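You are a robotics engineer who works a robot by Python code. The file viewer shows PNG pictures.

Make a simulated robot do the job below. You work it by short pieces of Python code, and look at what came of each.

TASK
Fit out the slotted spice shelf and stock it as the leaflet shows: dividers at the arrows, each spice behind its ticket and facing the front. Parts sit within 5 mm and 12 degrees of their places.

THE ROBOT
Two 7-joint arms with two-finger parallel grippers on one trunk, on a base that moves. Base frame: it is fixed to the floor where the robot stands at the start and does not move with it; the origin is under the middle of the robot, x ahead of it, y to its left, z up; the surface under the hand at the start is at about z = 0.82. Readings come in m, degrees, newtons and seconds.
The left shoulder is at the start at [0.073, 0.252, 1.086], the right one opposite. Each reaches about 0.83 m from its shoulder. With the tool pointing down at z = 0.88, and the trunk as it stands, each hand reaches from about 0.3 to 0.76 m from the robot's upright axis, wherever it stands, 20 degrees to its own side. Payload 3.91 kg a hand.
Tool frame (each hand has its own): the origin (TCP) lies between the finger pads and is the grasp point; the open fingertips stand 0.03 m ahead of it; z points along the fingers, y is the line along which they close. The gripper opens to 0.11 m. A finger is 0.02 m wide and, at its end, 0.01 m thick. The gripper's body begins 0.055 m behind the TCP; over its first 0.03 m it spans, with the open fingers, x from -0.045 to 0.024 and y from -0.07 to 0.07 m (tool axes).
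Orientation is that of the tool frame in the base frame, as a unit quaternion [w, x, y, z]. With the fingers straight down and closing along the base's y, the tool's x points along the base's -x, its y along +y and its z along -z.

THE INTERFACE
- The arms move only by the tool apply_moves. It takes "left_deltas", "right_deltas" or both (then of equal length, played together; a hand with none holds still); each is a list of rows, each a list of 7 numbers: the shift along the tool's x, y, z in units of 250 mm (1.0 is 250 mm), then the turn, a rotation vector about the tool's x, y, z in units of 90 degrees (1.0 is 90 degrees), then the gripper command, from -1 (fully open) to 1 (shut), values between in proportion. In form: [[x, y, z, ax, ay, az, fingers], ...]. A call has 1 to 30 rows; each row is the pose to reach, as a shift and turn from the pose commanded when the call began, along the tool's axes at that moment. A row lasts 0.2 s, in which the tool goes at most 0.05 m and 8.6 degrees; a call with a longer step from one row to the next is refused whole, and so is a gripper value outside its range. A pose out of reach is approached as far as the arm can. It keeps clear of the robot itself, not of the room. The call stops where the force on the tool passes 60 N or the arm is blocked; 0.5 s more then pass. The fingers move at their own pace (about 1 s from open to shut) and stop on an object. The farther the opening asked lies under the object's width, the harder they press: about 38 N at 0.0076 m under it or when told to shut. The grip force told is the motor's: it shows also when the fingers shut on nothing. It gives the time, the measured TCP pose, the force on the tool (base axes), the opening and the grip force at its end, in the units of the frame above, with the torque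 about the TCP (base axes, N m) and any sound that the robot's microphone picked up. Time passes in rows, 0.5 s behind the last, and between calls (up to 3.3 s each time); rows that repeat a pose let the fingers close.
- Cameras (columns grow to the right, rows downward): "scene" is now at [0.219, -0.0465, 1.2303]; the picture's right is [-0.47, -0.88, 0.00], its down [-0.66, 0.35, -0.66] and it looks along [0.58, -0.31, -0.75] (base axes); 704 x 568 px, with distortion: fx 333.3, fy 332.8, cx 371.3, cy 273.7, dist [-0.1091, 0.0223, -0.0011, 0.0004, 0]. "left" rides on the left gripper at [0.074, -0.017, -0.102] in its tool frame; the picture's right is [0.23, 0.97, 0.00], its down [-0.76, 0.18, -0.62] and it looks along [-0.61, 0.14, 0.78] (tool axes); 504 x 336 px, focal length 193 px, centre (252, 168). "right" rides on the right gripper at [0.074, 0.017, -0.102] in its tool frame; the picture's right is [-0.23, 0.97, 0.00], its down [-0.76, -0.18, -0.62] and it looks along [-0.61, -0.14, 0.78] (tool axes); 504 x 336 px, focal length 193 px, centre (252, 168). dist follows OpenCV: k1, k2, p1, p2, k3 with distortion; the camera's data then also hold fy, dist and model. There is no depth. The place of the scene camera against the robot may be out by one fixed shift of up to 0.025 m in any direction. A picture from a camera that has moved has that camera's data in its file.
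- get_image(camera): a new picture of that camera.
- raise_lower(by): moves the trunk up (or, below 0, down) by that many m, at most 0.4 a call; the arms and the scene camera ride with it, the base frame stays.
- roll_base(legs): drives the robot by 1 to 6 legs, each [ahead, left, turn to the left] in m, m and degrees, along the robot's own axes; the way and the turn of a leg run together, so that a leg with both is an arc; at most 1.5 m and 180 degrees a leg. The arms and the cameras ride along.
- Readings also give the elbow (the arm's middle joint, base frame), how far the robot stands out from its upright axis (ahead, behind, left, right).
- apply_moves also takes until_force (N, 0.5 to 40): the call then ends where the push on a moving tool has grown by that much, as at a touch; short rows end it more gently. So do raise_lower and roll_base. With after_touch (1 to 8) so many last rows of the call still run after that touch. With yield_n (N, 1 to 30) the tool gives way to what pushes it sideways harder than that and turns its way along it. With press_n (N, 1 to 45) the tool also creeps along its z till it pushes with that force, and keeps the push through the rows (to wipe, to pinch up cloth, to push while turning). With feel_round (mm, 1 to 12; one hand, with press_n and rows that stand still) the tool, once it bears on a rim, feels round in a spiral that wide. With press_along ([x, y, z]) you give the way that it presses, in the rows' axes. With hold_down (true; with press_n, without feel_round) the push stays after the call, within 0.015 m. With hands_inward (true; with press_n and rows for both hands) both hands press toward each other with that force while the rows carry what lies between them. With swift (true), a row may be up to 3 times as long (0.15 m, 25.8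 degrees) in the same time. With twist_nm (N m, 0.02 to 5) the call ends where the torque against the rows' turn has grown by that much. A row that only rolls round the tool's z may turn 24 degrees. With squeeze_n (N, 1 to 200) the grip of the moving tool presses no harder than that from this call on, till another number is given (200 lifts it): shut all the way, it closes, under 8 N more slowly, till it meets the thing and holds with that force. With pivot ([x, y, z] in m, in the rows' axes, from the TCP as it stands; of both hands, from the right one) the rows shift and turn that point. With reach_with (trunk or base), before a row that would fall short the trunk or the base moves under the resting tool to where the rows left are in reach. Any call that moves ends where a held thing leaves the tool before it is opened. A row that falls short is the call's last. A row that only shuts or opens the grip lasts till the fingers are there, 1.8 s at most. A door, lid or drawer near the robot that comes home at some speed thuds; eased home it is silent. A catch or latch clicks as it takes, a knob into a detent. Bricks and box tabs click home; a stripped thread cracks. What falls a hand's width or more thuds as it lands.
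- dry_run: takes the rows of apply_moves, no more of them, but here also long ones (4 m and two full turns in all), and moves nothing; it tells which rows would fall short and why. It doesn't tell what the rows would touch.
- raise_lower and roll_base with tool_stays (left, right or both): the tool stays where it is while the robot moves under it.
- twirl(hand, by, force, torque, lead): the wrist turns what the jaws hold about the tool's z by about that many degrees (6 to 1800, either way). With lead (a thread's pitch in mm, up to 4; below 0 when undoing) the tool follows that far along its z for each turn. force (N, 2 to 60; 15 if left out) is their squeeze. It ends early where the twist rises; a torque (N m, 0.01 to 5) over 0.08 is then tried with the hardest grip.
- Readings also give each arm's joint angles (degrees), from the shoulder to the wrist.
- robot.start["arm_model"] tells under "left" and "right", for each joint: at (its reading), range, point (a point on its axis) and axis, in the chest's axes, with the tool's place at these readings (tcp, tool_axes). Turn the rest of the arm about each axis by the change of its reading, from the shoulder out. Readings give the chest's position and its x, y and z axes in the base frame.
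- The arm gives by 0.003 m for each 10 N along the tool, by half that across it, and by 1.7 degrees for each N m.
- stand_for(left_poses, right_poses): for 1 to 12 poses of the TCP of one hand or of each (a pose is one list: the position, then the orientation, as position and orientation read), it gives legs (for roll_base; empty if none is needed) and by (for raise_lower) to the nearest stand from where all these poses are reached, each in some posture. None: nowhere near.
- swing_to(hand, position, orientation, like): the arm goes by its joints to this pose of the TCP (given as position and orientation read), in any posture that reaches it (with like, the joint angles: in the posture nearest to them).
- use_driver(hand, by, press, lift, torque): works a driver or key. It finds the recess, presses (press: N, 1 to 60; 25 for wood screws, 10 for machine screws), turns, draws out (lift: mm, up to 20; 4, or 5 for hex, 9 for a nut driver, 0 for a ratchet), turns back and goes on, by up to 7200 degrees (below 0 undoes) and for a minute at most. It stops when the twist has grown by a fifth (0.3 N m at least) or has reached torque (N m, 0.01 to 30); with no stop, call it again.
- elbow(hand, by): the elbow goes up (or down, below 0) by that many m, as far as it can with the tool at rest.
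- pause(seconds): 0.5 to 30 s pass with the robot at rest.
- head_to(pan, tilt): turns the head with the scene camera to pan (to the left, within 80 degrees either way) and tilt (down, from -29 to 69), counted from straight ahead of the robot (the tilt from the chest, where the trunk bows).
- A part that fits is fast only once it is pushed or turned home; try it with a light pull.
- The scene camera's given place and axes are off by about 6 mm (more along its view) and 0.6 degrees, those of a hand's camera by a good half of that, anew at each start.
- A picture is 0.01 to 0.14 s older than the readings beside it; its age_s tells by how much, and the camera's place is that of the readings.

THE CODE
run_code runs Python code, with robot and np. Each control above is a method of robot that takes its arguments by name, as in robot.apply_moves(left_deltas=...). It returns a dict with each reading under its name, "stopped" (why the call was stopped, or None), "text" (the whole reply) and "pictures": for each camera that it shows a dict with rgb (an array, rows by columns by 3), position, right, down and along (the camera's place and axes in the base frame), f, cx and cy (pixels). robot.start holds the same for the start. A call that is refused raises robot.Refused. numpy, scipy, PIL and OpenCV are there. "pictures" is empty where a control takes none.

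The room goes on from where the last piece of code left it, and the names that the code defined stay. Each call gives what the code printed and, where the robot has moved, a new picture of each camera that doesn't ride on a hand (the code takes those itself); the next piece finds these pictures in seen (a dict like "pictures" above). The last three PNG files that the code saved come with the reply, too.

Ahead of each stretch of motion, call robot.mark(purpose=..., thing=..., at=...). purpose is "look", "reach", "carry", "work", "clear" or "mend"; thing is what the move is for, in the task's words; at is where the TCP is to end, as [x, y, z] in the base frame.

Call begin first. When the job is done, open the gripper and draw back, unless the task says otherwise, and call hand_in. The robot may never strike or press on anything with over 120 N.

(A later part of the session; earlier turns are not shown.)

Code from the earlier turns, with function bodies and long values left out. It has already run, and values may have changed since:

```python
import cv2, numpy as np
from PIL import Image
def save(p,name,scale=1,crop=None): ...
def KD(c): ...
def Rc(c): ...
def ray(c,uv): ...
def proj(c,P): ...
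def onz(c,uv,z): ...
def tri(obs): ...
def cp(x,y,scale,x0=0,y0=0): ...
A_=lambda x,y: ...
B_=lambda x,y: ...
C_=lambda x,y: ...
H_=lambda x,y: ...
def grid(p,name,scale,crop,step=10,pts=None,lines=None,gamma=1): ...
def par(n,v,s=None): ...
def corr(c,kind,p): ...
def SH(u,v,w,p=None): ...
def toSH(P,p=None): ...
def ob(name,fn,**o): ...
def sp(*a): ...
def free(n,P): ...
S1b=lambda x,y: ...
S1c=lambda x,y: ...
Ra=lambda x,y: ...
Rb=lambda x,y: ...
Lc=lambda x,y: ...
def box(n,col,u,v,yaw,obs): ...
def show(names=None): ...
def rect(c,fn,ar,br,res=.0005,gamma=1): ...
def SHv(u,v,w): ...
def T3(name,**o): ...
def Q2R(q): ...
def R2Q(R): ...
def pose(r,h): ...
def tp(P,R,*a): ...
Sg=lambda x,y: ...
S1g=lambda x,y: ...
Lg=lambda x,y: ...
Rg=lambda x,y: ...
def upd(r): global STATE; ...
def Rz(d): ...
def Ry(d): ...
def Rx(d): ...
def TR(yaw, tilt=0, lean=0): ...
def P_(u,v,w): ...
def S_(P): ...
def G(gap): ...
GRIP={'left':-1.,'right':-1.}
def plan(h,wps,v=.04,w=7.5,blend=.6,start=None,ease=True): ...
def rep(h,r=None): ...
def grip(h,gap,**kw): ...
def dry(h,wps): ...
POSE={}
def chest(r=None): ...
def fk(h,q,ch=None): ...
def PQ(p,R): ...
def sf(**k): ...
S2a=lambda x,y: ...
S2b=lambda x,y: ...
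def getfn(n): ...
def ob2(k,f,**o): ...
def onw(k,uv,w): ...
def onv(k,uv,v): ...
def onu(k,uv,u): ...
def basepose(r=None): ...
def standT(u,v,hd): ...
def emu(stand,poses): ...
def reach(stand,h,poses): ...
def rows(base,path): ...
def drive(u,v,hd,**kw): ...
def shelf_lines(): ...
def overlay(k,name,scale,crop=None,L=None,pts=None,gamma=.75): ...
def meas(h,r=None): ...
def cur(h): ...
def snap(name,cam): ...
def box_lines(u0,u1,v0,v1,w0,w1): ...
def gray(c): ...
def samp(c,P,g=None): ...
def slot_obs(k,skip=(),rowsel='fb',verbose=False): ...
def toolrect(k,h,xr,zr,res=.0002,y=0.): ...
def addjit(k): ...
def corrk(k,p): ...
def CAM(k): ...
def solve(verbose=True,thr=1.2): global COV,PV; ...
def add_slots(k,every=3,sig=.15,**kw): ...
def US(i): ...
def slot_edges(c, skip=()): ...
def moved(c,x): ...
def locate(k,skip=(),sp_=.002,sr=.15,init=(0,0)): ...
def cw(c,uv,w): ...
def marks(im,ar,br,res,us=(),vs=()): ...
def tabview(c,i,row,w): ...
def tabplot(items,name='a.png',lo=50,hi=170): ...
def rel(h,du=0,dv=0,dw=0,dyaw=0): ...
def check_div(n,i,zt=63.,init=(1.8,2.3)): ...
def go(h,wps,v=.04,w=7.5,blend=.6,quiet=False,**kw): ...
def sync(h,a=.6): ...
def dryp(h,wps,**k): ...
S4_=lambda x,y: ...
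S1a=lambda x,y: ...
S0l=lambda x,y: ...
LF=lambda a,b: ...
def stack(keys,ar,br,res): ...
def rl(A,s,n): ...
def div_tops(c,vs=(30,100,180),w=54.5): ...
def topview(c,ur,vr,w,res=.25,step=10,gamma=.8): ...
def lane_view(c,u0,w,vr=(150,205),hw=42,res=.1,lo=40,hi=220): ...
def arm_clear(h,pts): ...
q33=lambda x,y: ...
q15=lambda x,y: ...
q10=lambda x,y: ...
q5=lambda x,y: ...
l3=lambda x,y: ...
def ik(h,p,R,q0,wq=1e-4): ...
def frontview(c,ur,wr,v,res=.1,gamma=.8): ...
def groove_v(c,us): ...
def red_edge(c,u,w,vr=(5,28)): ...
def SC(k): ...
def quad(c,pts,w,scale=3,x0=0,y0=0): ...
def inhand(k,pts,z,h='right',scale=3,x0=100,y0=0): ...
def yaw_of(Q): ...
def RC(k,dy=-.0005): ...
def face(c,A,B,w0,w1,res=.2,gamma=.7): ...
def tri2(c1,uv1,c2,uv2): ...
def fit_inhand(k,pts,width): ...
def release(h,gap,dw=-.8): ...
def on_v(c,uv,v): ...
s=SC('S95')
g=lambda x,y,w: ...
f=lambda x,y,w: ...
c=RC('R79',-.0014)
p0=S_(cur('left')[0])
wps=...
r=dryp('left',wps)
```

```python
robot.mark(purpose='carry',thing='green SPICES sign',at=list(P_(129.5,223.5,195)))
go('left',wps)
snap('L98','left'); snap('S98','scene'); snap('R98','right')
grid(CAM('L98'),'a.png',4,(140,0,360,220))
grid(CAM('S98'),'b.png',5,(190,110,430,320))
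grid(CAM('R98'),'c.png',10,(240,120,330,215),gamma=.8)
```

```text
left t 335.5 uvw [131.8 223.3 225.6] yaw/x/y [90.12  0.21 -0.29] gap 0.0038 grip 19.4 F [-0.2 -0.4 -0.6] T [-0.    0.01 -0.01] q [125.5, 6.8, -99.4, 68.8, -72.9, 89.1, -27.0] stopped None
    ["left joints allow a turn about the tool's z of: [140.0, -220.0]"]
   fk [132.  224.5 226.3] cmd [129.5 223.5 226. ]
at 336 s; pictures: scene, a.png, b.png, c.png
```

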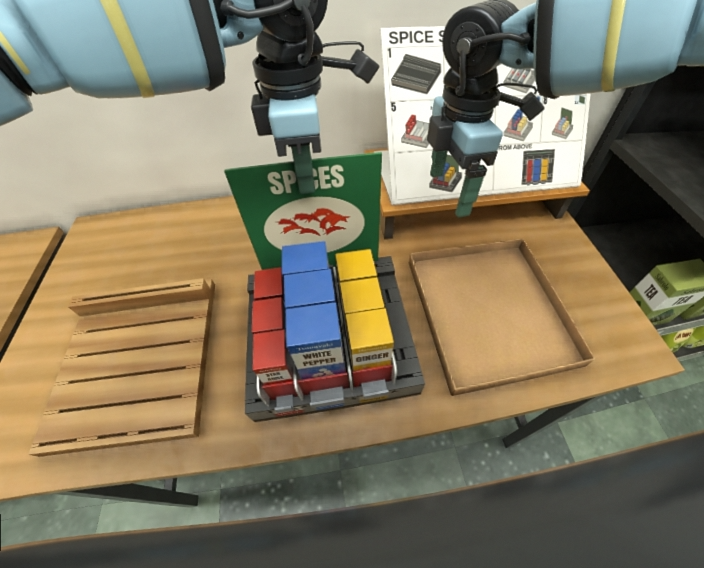

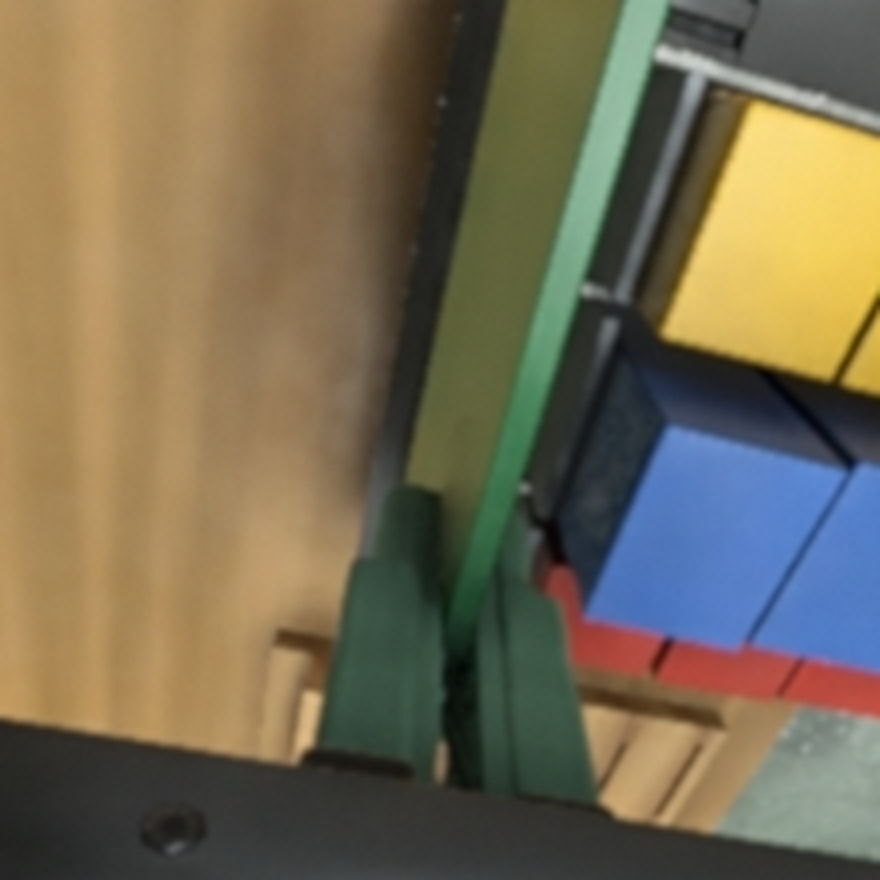

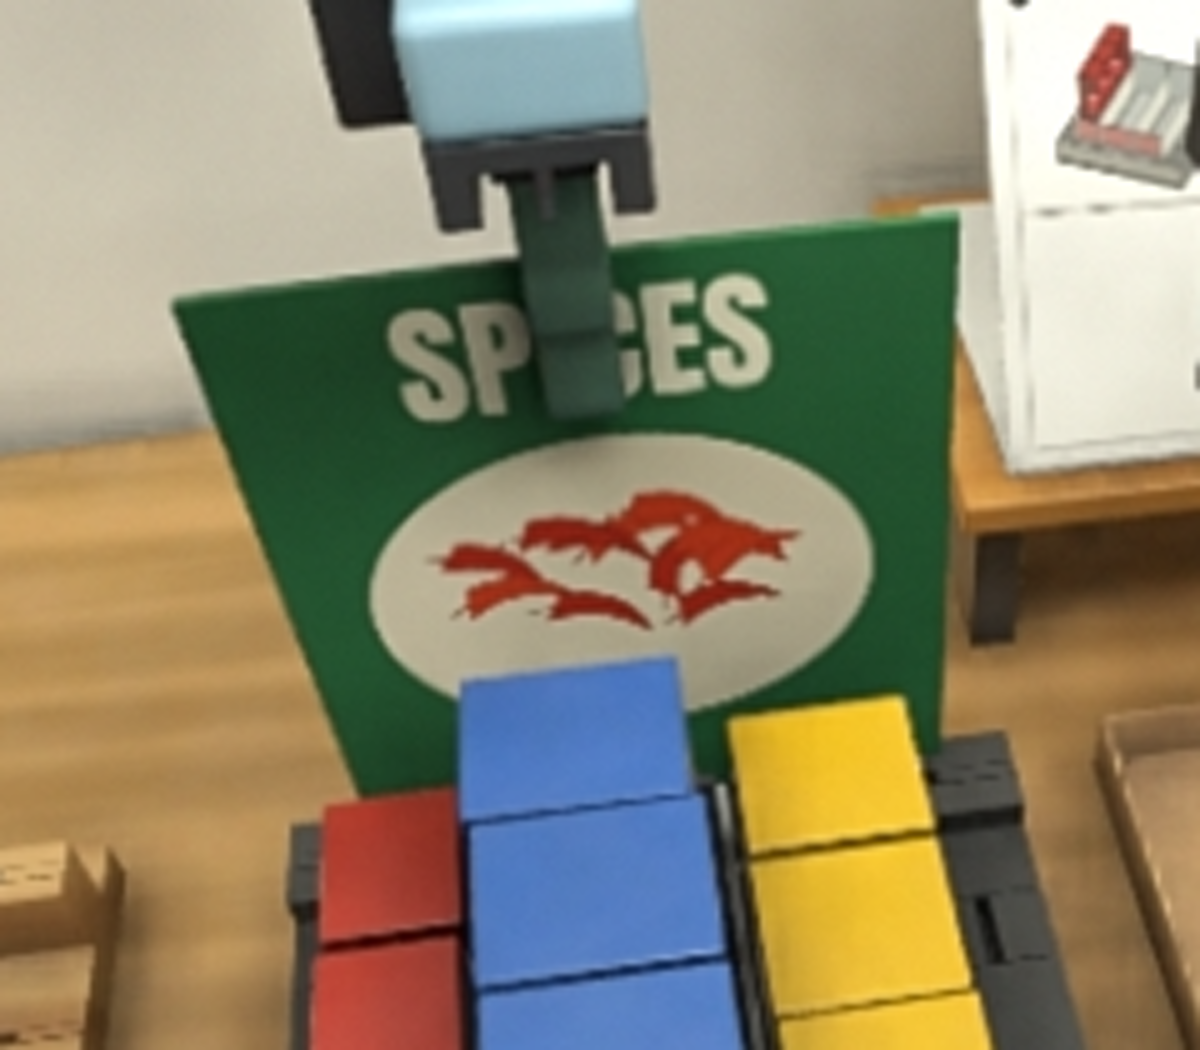

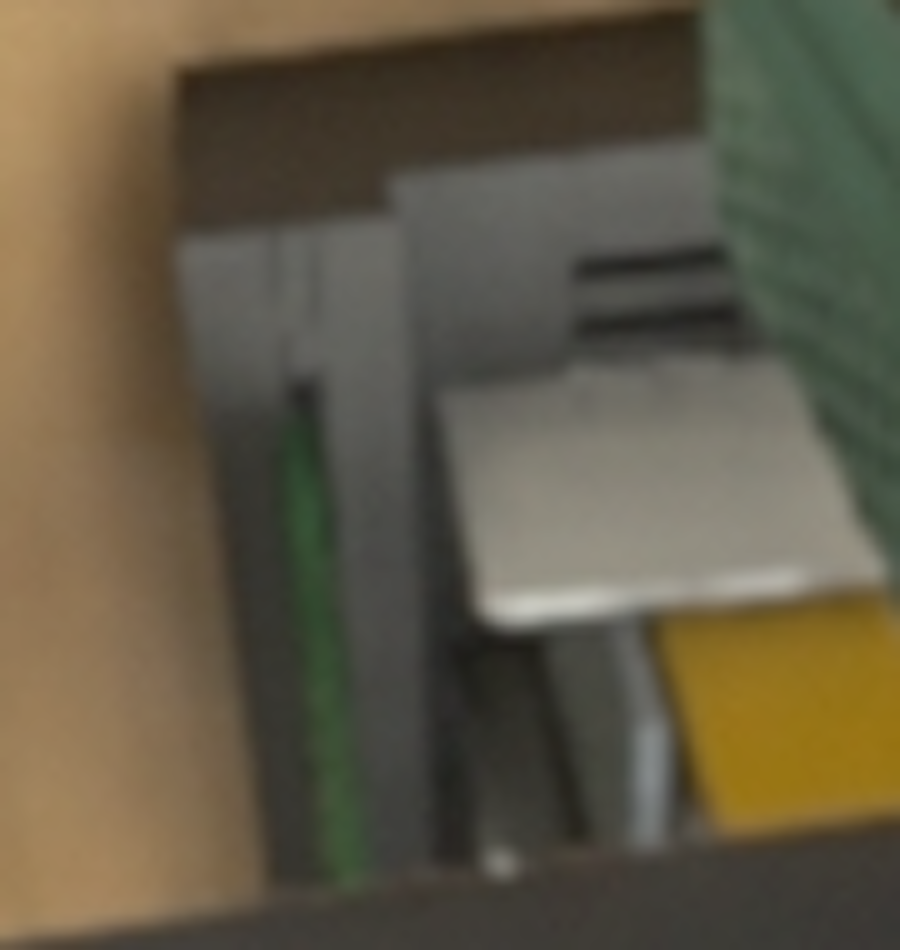

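```python
s=SC('S98'); g=s['rgb'].astype(np.float32)
Image.fromarray(frontview(s,(200,260),(-5,60),224,res=.07)).save('a.png')
def edge(s,u0,w,v=224,sgn=1):
    uu=np.arange(u0-8,u0+8,.1); U,Wd=np.meshgrid(uu/1000,(w+np.arange(-4,4.1,1))/1000); P=SHv(U.ravel(),v/1000,Wd.ravel()).reshape(*U.shape,3)
    d=samp(s,P,s['rgb'][...,0].astype(np.float32)).mean(0); a,b=d[:20].mean(),d[-20:].mean(); t=(d-a)/(b-a); return round(uu[0]+(1-np.clip(t,0,1)).sum()*.1,2)
for w in (50,70,90,120,150,180,210,230): print(w,edge(s,30,w),edge(s,231,w))
print('top',on_v(s,cp(175,302,5,190,110),224),on_v(s,cp(957,215,5,190,110),224))
c=RC('R98'); f=lambda x,y,w:cw(c,cp(x,y,10,240,120),w); print(S_(c['position']))
print('slot end',f(305,378,11),'plug',f(272,235,11),f(314,232,11))
for w in (17,20,23): print('sign corner',w,f(298,420,w))
print('sign edge',[on_v(c,cp(*p,10,240,120),224).tolist() for p in [(305,500),(325,700),(342,870)]])
cam=np.array(S_(c['position']))
for p in [(299,440),(305,500),(325,700),(342,870)]:
    B=f(*p,11); t=(231.5-cam[0])/(B[0]-cam[0]); print(np.round(cam+t*(B-cam),1))
c=CAM('L98'); f=lambda x,y,w:cw(c,cp(x,y,4,140,0),w); print(S_(c['position']))
print('sign back bottom',f(505,5,20),f(408,470,20),'rail back',f(461,5,11),f(370,490,11))
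Image.fromarray(topview(c,(60,220),(200,260),11,.12,)).save('b.png')
```

```text
50 32.39 232.61
70 32.39 232.58
90 32.42 232.35
120 32.38 232.73
150 32.33 233.4
180 32.4 232.43
210 32.54 232.58
230 32.56 232.74
top [ 33.9 224.  238.4] [232.  224.  239.4]
[427.4 228.  275.7]
slot end [233.8 222.1  11. ] plug [262.7 225.2  11. ] [262.3 218.5  11. ]
sign corner 17 [229.7 224.1  17. ]
sign corner 20 [232.  224.1  20. ]
sign corner 23 [234.3 224.2  23. ]
sign edge [[197.9, 224.0, -0.2], [154.5, 224.0, 9.0], [103.0, 224.0, 9.0]]
[231.5 224.3  24.7]
[231.5 224.5  40.2]
[231.5 225.2  84.3]
[231.5 225.6 114.7]
[201.8 241.4 327.4]
sign back bottom [213.9 227.7  20. ] [ 61.1 226.3  20. ] rail back [211.1 240.5  11. ] [ 43.8 240.3  11. ]
at 336 s; pictures: a.png, b.png
```

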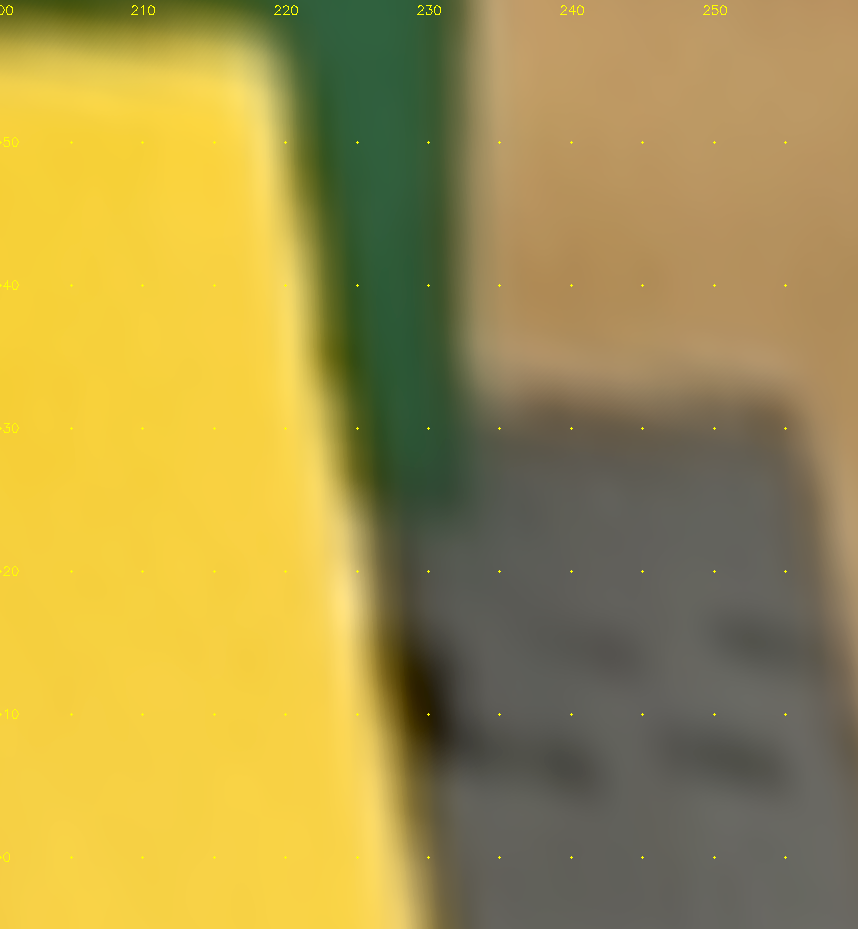

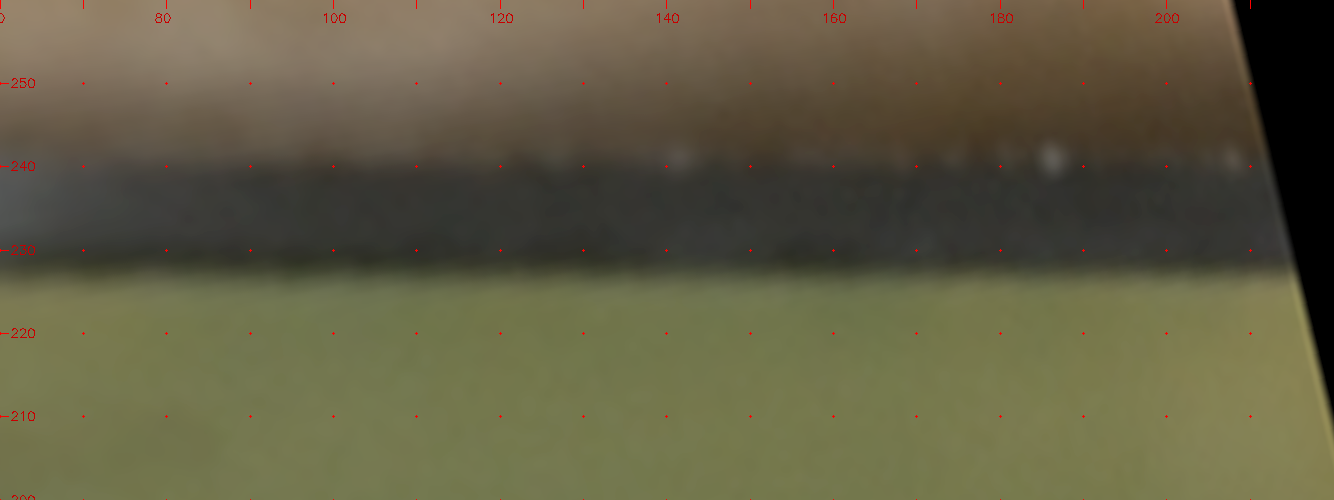

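```python
r=go('left',[(*rel('left',-2.0,-2.2,-4,-.25),None,.002),(*rel('left',-2.0,-2.2,-8,-.25),None,.002)],until_force=3)
def signcheck(n):
    snap('L%d'%n,'left'); snap('S%d'%n,'scene'); snap('R%d'%n,'right'); s=SC('S%d'%n)
    print([(edge(s,30,w),edge(s,231,w)) for w in (50,70,120,200)])
    Image.fromarray(frontview(s,(200,260),(-5,60),224,res=.1)).save('a.png')
    Image.fromarray(topview(CAM('L%d'%n),(60,220),(200,260),11,.12,)).save('b.png')
    grid(CAM('R%d'%n),'c.png',14,(250,135,300,190),gamma=.7)
signcheck(99)
```

```text
left t 337.0 uvw [129.7 221.6 218.9] yaw/x/y [90.12  0.05 -0.32] gap 0.0038 grip 19.6 F [ 0.5  0.4 -0.3] T [0.03 0.02 0.02] q [124.9, 7.5, -99.7, 70.1, -73.4, 88.3, -26.4] stopped None
    ["left joints allow a turn about the tool's z of: [140.0, -220.0]"]
   fk [129.3 223.  218.3] cmd [127.5 221.3 218. ]
[(np.float64(29.94), np.float64(230.9)), (np.float64(30.03), np.float64(230.75)), (np.float64(29.9), np.float64(230.44)), (np.float64(30.05), np.float64(232.05))]
at 337 s; pictures: scene, a.png, b.png, c.png
```

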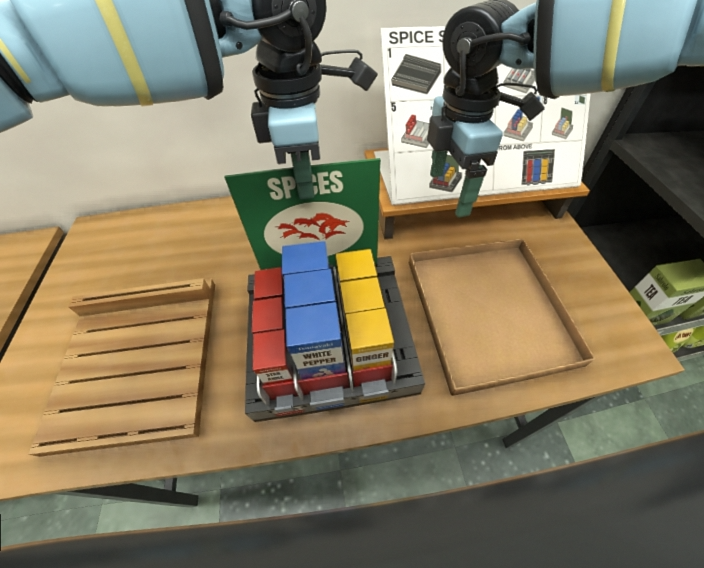

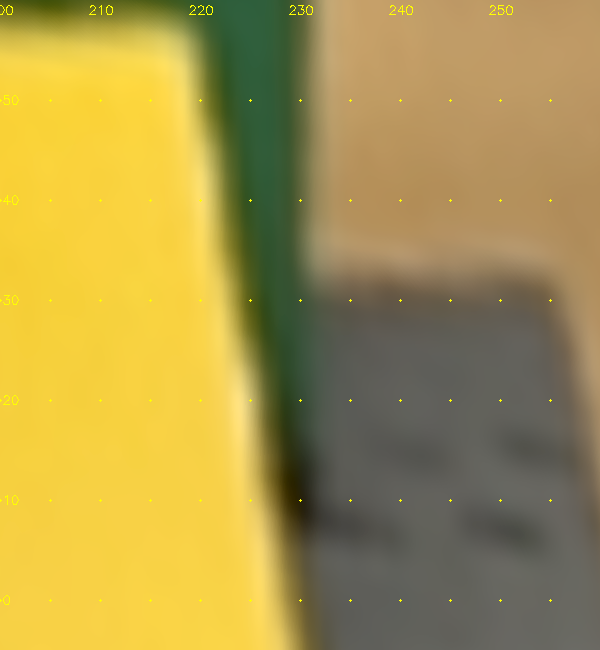

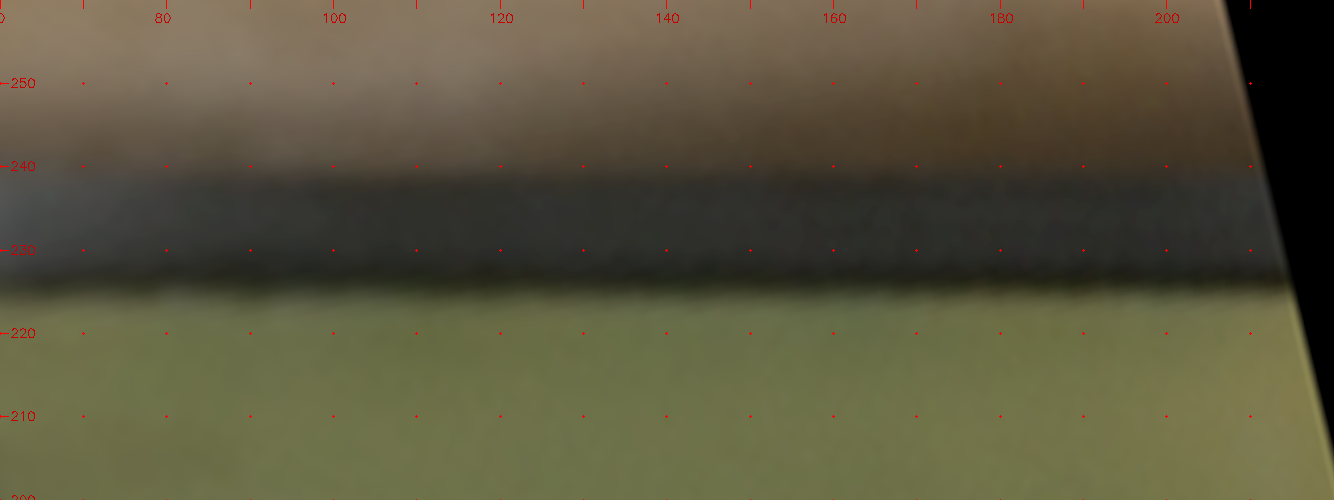

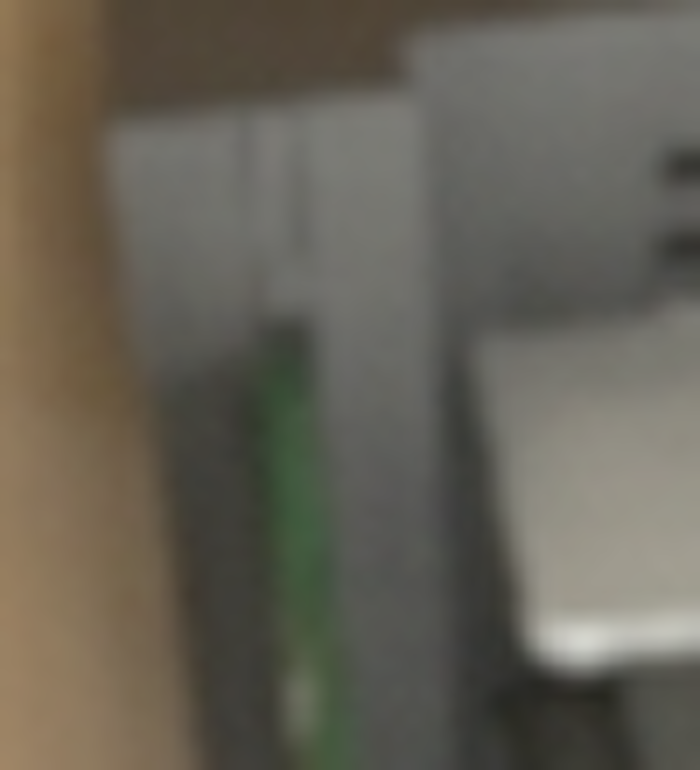

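```python
r=go('left',[(*rel('left',0,-.8,-2),None,.001),(*rel('left',0,-.8,-12),None,.002),(*rel('left',0,-.8,-52),None,.003)],until_force=4)
signcheck(100)
```

```text
ended short by [ 0.9  1.5 25.1]
left t 340.6 uvw [127.7 222.  191.1] yaw/x/y [89.96  0.03 -0.16] gap 0.0038 grip 19.2 F [-0.8  0.2 -0.5] T [ 0.03 -0.03 -0.02] q [122.6, 7.9, -100.7, 71.6, -75.2, 86.0, -25.6] stopped stopped in row 15 (left hand): the force on the tool changed by as much as was asked; the commanded pose now lies on the row's line, as far along as the tool got
    ["left joints allow a turn about the tool's z of: [140.0, -220.0]", "stopped in row 15 (left hand): the force on the tool changed by as much as was asked; the commanded pose now lies on the row's line, as far along as the tool got"]
   fk [129.1 222.  191.1] cmd [127.5 220.5 191.1]
[(np.float64(29.48), np.float64(230.52)), (np.float64(29.42), np.float64(230.85)), (np.float64(29.31), np.float64(230.09)), (np.float64(29.51), np.float64(232.05))]
at 341 s; pictures: scene, a.png, b.png, c.png
```

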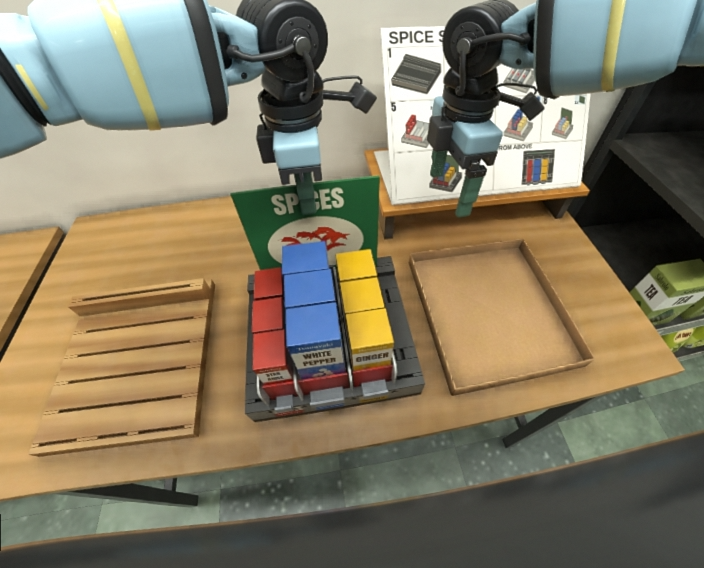

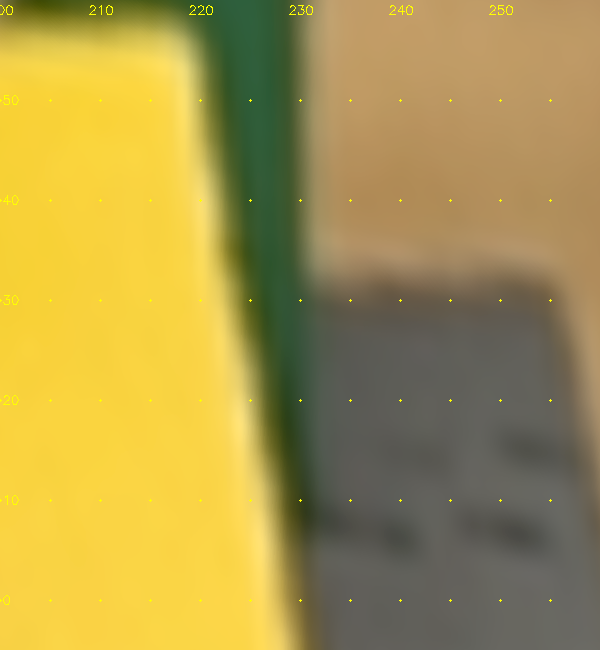

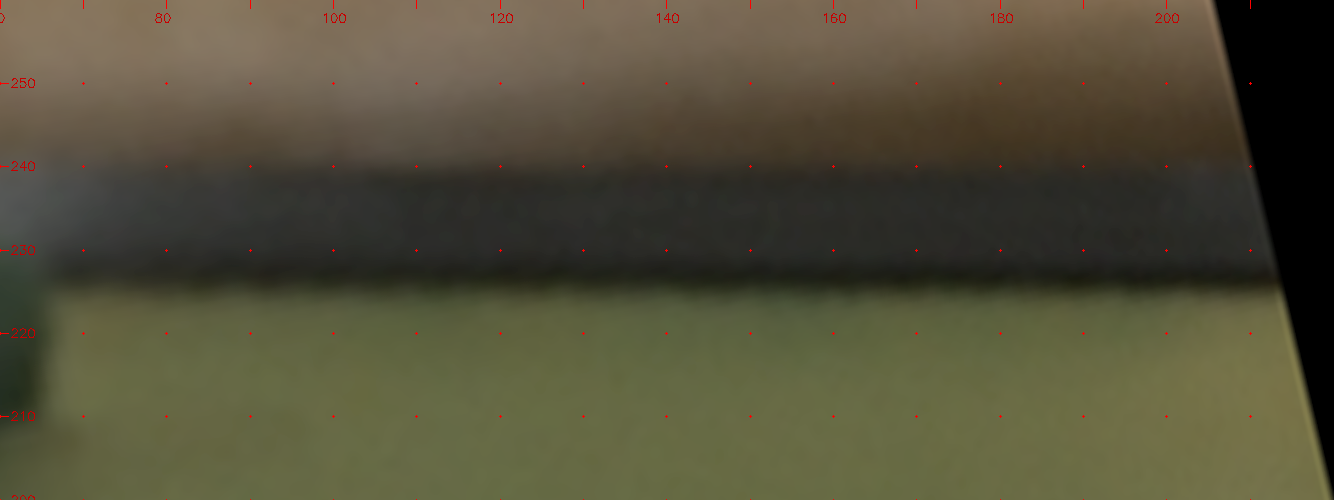

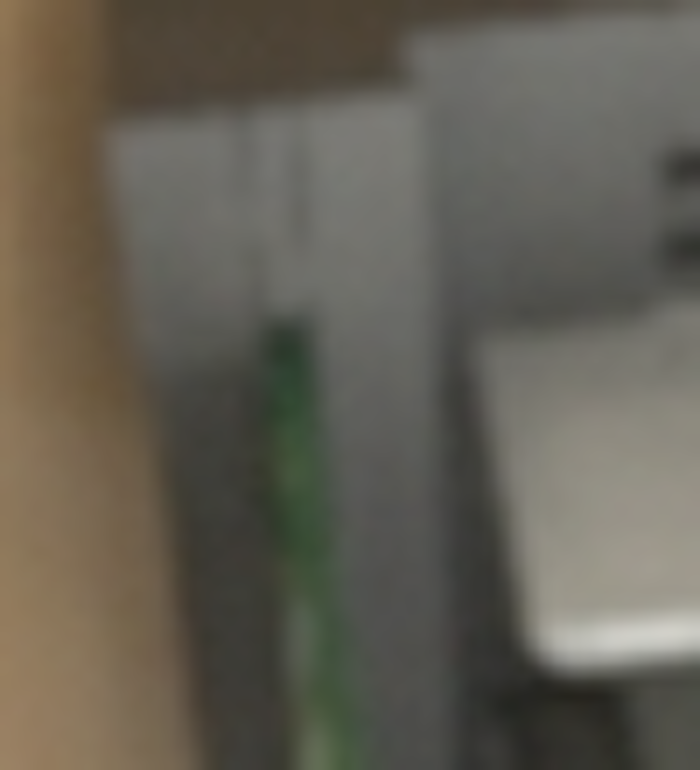

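```python
robot.mark(purpose='clear',thing='green SPICES sign',at=list(P_(-60,170,270)))
release('left',24,-.6)
snap('L101','left'); snap('S101','scene')
grid(CAM('L101'),'a.png',4,(140,0,360,220))
c=CAM('L101'); s=SC('S101')
grid(s,'b.png',5,(200,140,440,350))
```

```text
left t 341.3 uvw [129.4 221.6 190.5] yaw/x/y [89.8   0.05 -0.32] gap 0.0235 grip 0.1 F [ 0.  -0.1 -0.1] T [ 0.   -0.01  0.01] q [122.6, 7.7, -100.7, 71.3, -75.3, 86.0, -26.0] stopped None
    ["left joints allow a turn about the tool's z of: [140.0, -220.0]"]
at 341 s; pictures: scene, a.png, b.png
```

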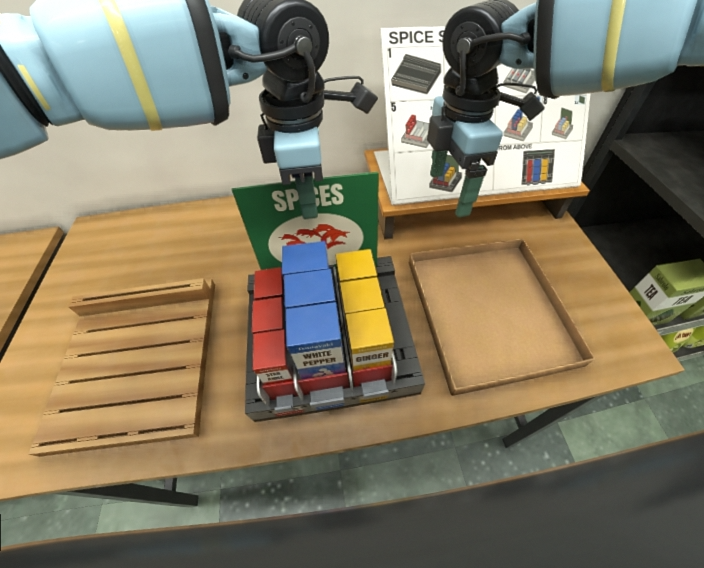

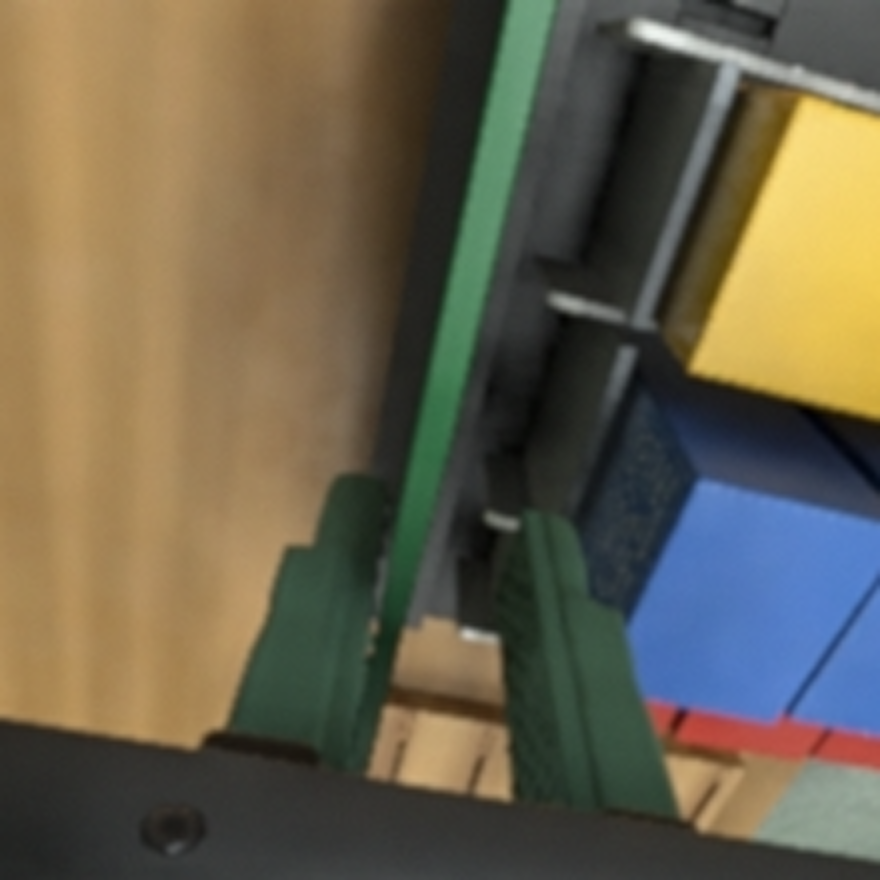

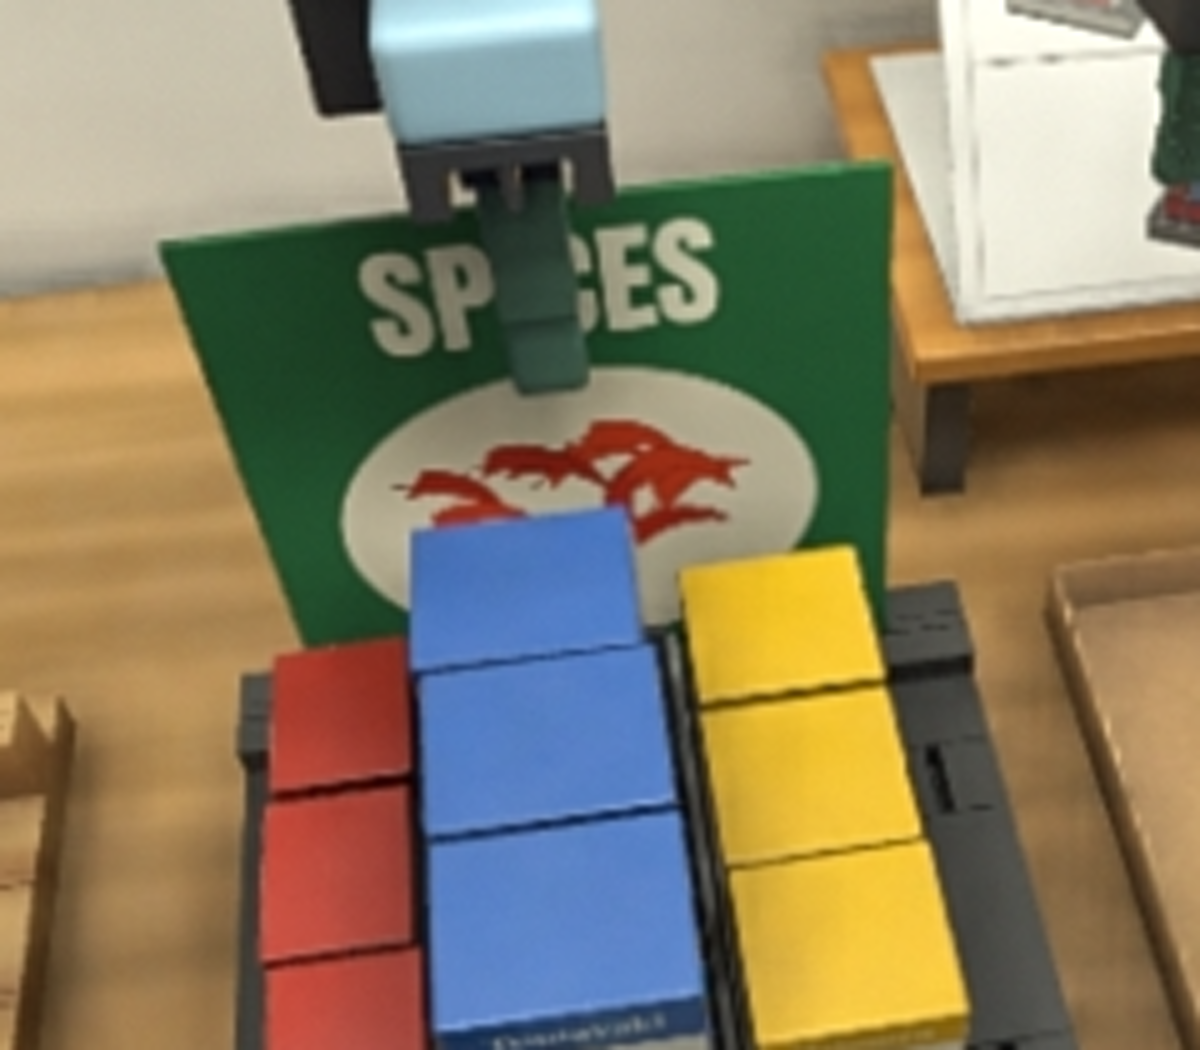

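```python
c=CAM('L101'); f=lambda x,y,w:cw(c,cp(x,y,4,140,0),w)
print('top edge back/front',f(505,5,204),f(556,5,204),f(420,450,204),f(450,450,204))
print('rail back',f(452,5,11),f(376,450,11))
c=CAM('L100'); grid(c,'a.png',4,(140,0,360,220))
s=SC('S101'); 
for v in (224,230,234): print(v,on_v(s,cp(160,245,5,200,140),v),on_v(s,cp(890,163,5,200,140),v))
snap('R101','right'); grid(CAM('R101'),'b.png',14,(250,135,300,210),gamma=.7)
print(inhand('L101',[(505,5),(556,5),(420,450),(450,450)],-13.5,'left',4,140,0))
print(inhand('L100',[(625,5),(673,5),(480,520),(513,520)],-13.5,'left',4,140,0))
```

```text
top edge back/front [204.5 234.6 204. ] [205.5 230.2 204. ] [162.1 233.5 204. ] [162.9 229.9 204. ]
rail back [208.8 240.4  11. ] [ 76.3 239.1  11. ]
224 [ 33.7 224.  209.4] [228.1 224.  209.6]
230 [ 31.9 230.  205.1] [229.4 230.  205.3]
234 [ 30.6 234.  202.3] [230.2 234.  202.5]
[[ 74.7 -12.6 -13.5]
 [ 75.8  -8.2 -13.5]
 [ 32.5 -11.4 -13.5]
 [ 33.4  -7.8 -13.5]]
[[ 78.5  -2.1 -13.5]
 [ 79.5   2.  -13.5]
 [ 26.6  -1.6 -13.5]
 [ 27.6   2.6 -13.5]]
at 341 s; pictures: a.png, b.png
```

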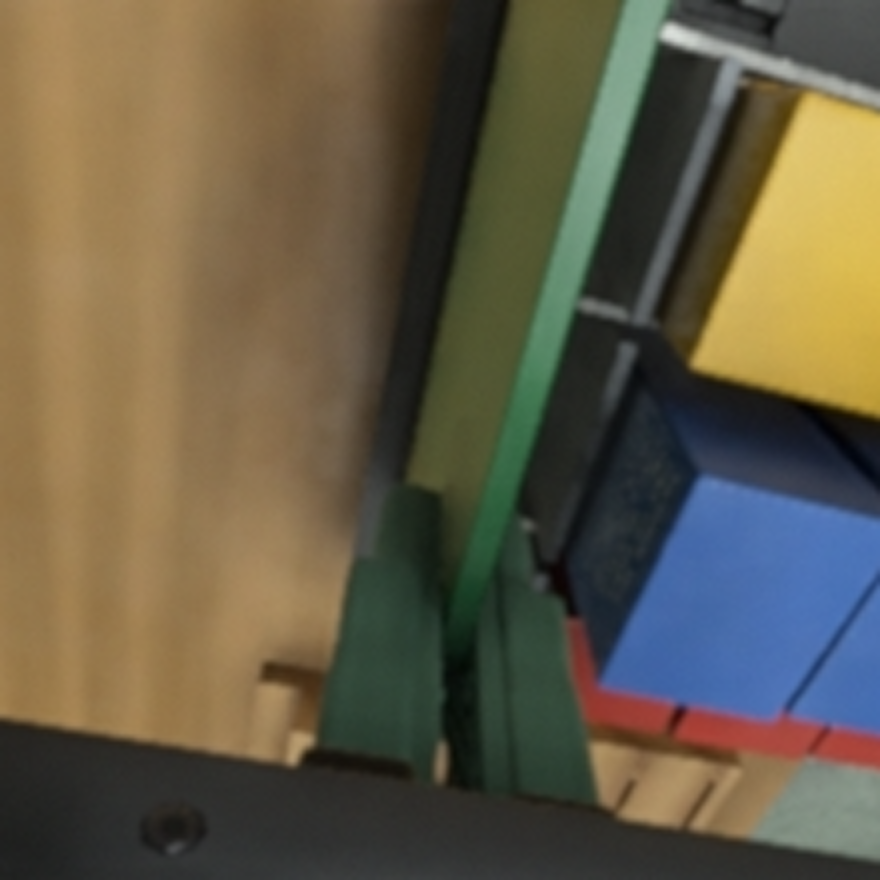

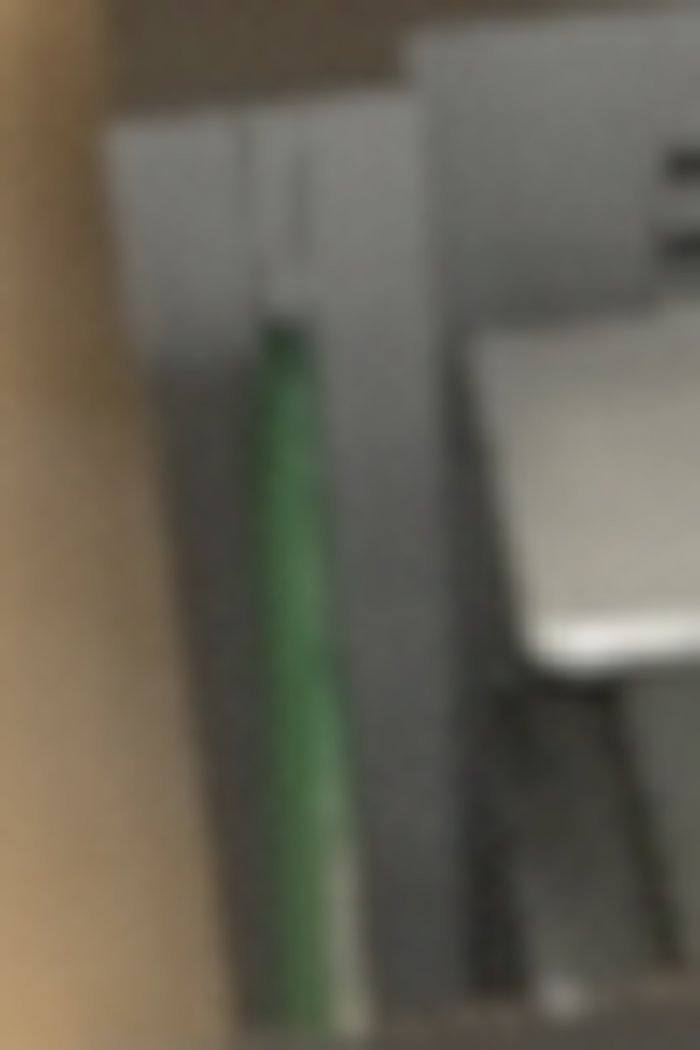

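```python
robot.mark(purpose='mend',thing='green SPICES sign',at=list(cur('left')[0]))
gs=[20.5,17,13.7,10.4,7,7,7]
r=upd(robot.apply_moves(left_deltas=[[0,0,0,0,0,0,G(x)] for x in gs])); GRIP['left']=G(7); rep('left')
snap('L102','left'); grid(CAM('L102'),'a.png',4,(140,0,360,220))
def signtop(k):
    c=CAM(k); g=c['rgb'].astype(np.float32); p,R=POSE[k]['left']; out=[]
    for x in (70,55,40):
        yy=np.arange(-16,16,.1); P=(p+(R@np.c_[np.full_like(yy,x),yy,np.full_like(yy,-13.5)].T).T/1000)[None]
        d=samp(c,P,g[...,1]-g[...,0])[0]; m=np.where(d>.6*d.max())[0]; out.append((round(float(yy[m[0]]),1),round(float(yy[m[-1]]),1)))
    return out
for k in ('L100','L101','L102'): print(k,signtop(k))
```

```text
left t 343.2 uvw [129.3 221.6 190.6] yaw/x/y [89.8   0.05 -0.32] gap 0.0094 grip 0.0 F [-0.2  0.3  0.1] T [0.01 0.04 0.01] q [122.6, 7.7, -100.7, 71.4, -75.3, 86.0, -26.0] stopped None
    ["left joints allow a turn about the tool's z of: [140.0, -220.0]"]
L100 [(-2.4, 1.9), (-2.3, 1.7), (-2.2, 1.9)]
L101 [(-12.4, -8.3), (-12.4, -8.2), (-12.3, -8.2)]
L102 [(-5.5, -1.3), (-5.6, -1.4), (-5.4, -1.3)]
at 343 s; pictures: scene, a.png
```

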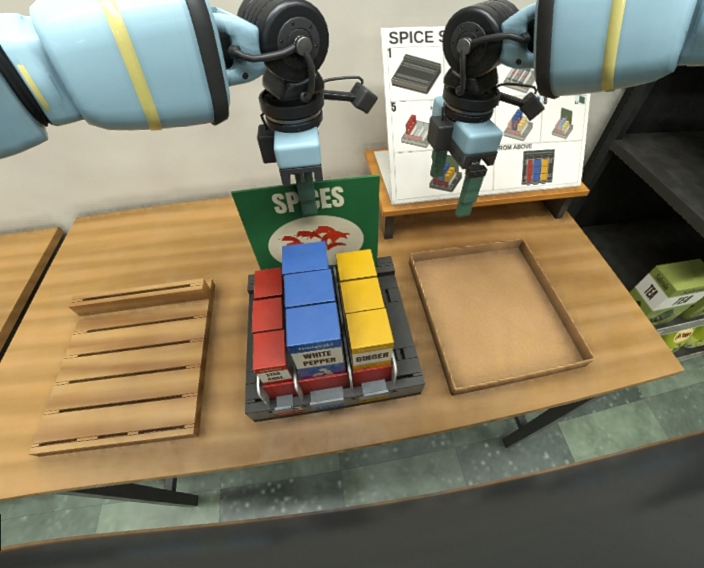

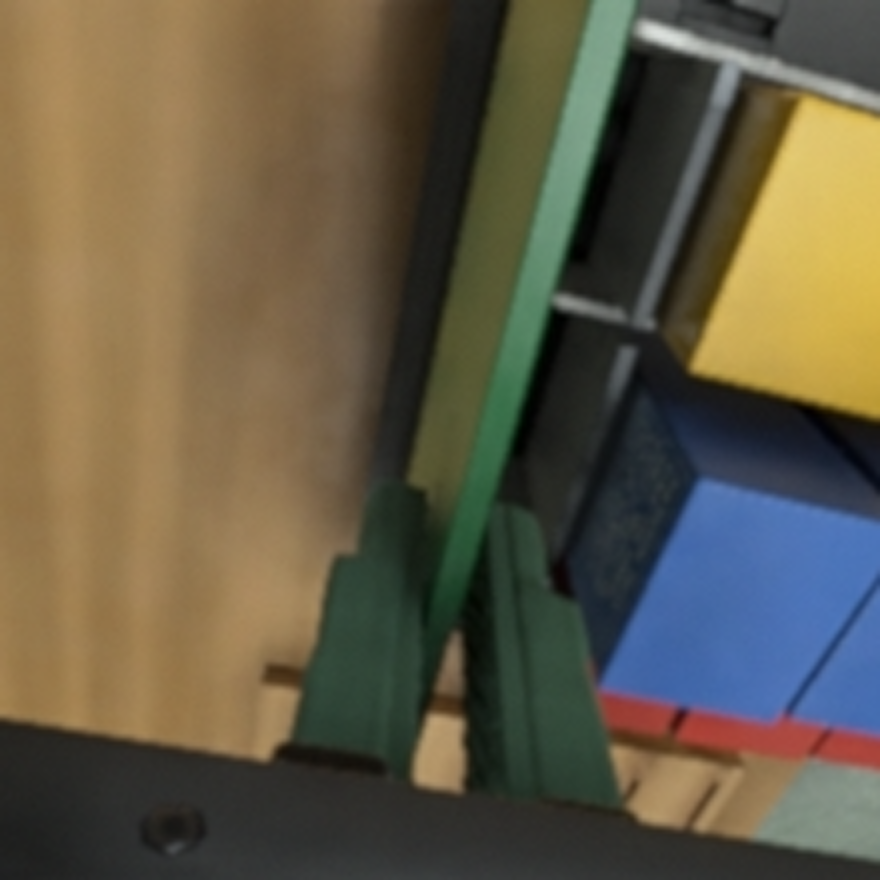

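```python
r=upd(robot.apply_moves(left_deltas=[[0,0,0,0,0,0,G(5.0)]]*3)); GRIP['left']=G(5); rep('left')
snap('L103','left'); print(signtop('L103'))
r=upd(robot.apply_moves(left_deltas=[[0,0,0,0,0,0,G(8.6)]]*2)); GRIP['left']=G(8.6); rep('left')
snap('L104','left'); print(signtop('L104')); grid(CAM('L104'),'a.png',4,(140,0,360,220))
```

```text
left t 344.8 uvw [129.4 221.6 190.6] yaw/x/y [89.8   0.05 -0.32] gap 0.0069 grip 0.0 F [ 1.  -0.3  0.9] T [-0.   -0.02  0.02] q [122.6, 7.7, -100.7, 71.4, -75.3, 86.0, -26.0] stopped None
    ["left joints allow a turn about the tool's z of: [140.0, -220.0]"]
[(-4.4, -0.0), (-4.3, -0.2), (-4.2, -0.0)]
left t 345.4 uvw [129.4 221.6 190.6] yaw/x/y [89.8   0.05 -0.32] gap 0.0069 grip 0.1 F [ 0.1  0.1 -0.5] T [ 0.    0.02 -0.03] q [122.6, 7.7, -100.7, 71.4, -75.3, 86.0, -26.0] stopped None
    ["left joints allow a turn about the tool's z of: [140.0, -220.0]"]
[(-4.4, -0.0), (-4.3, -0.2), (-4.2, -0.0)]
at 345 s; pictures: scene, a.png
```

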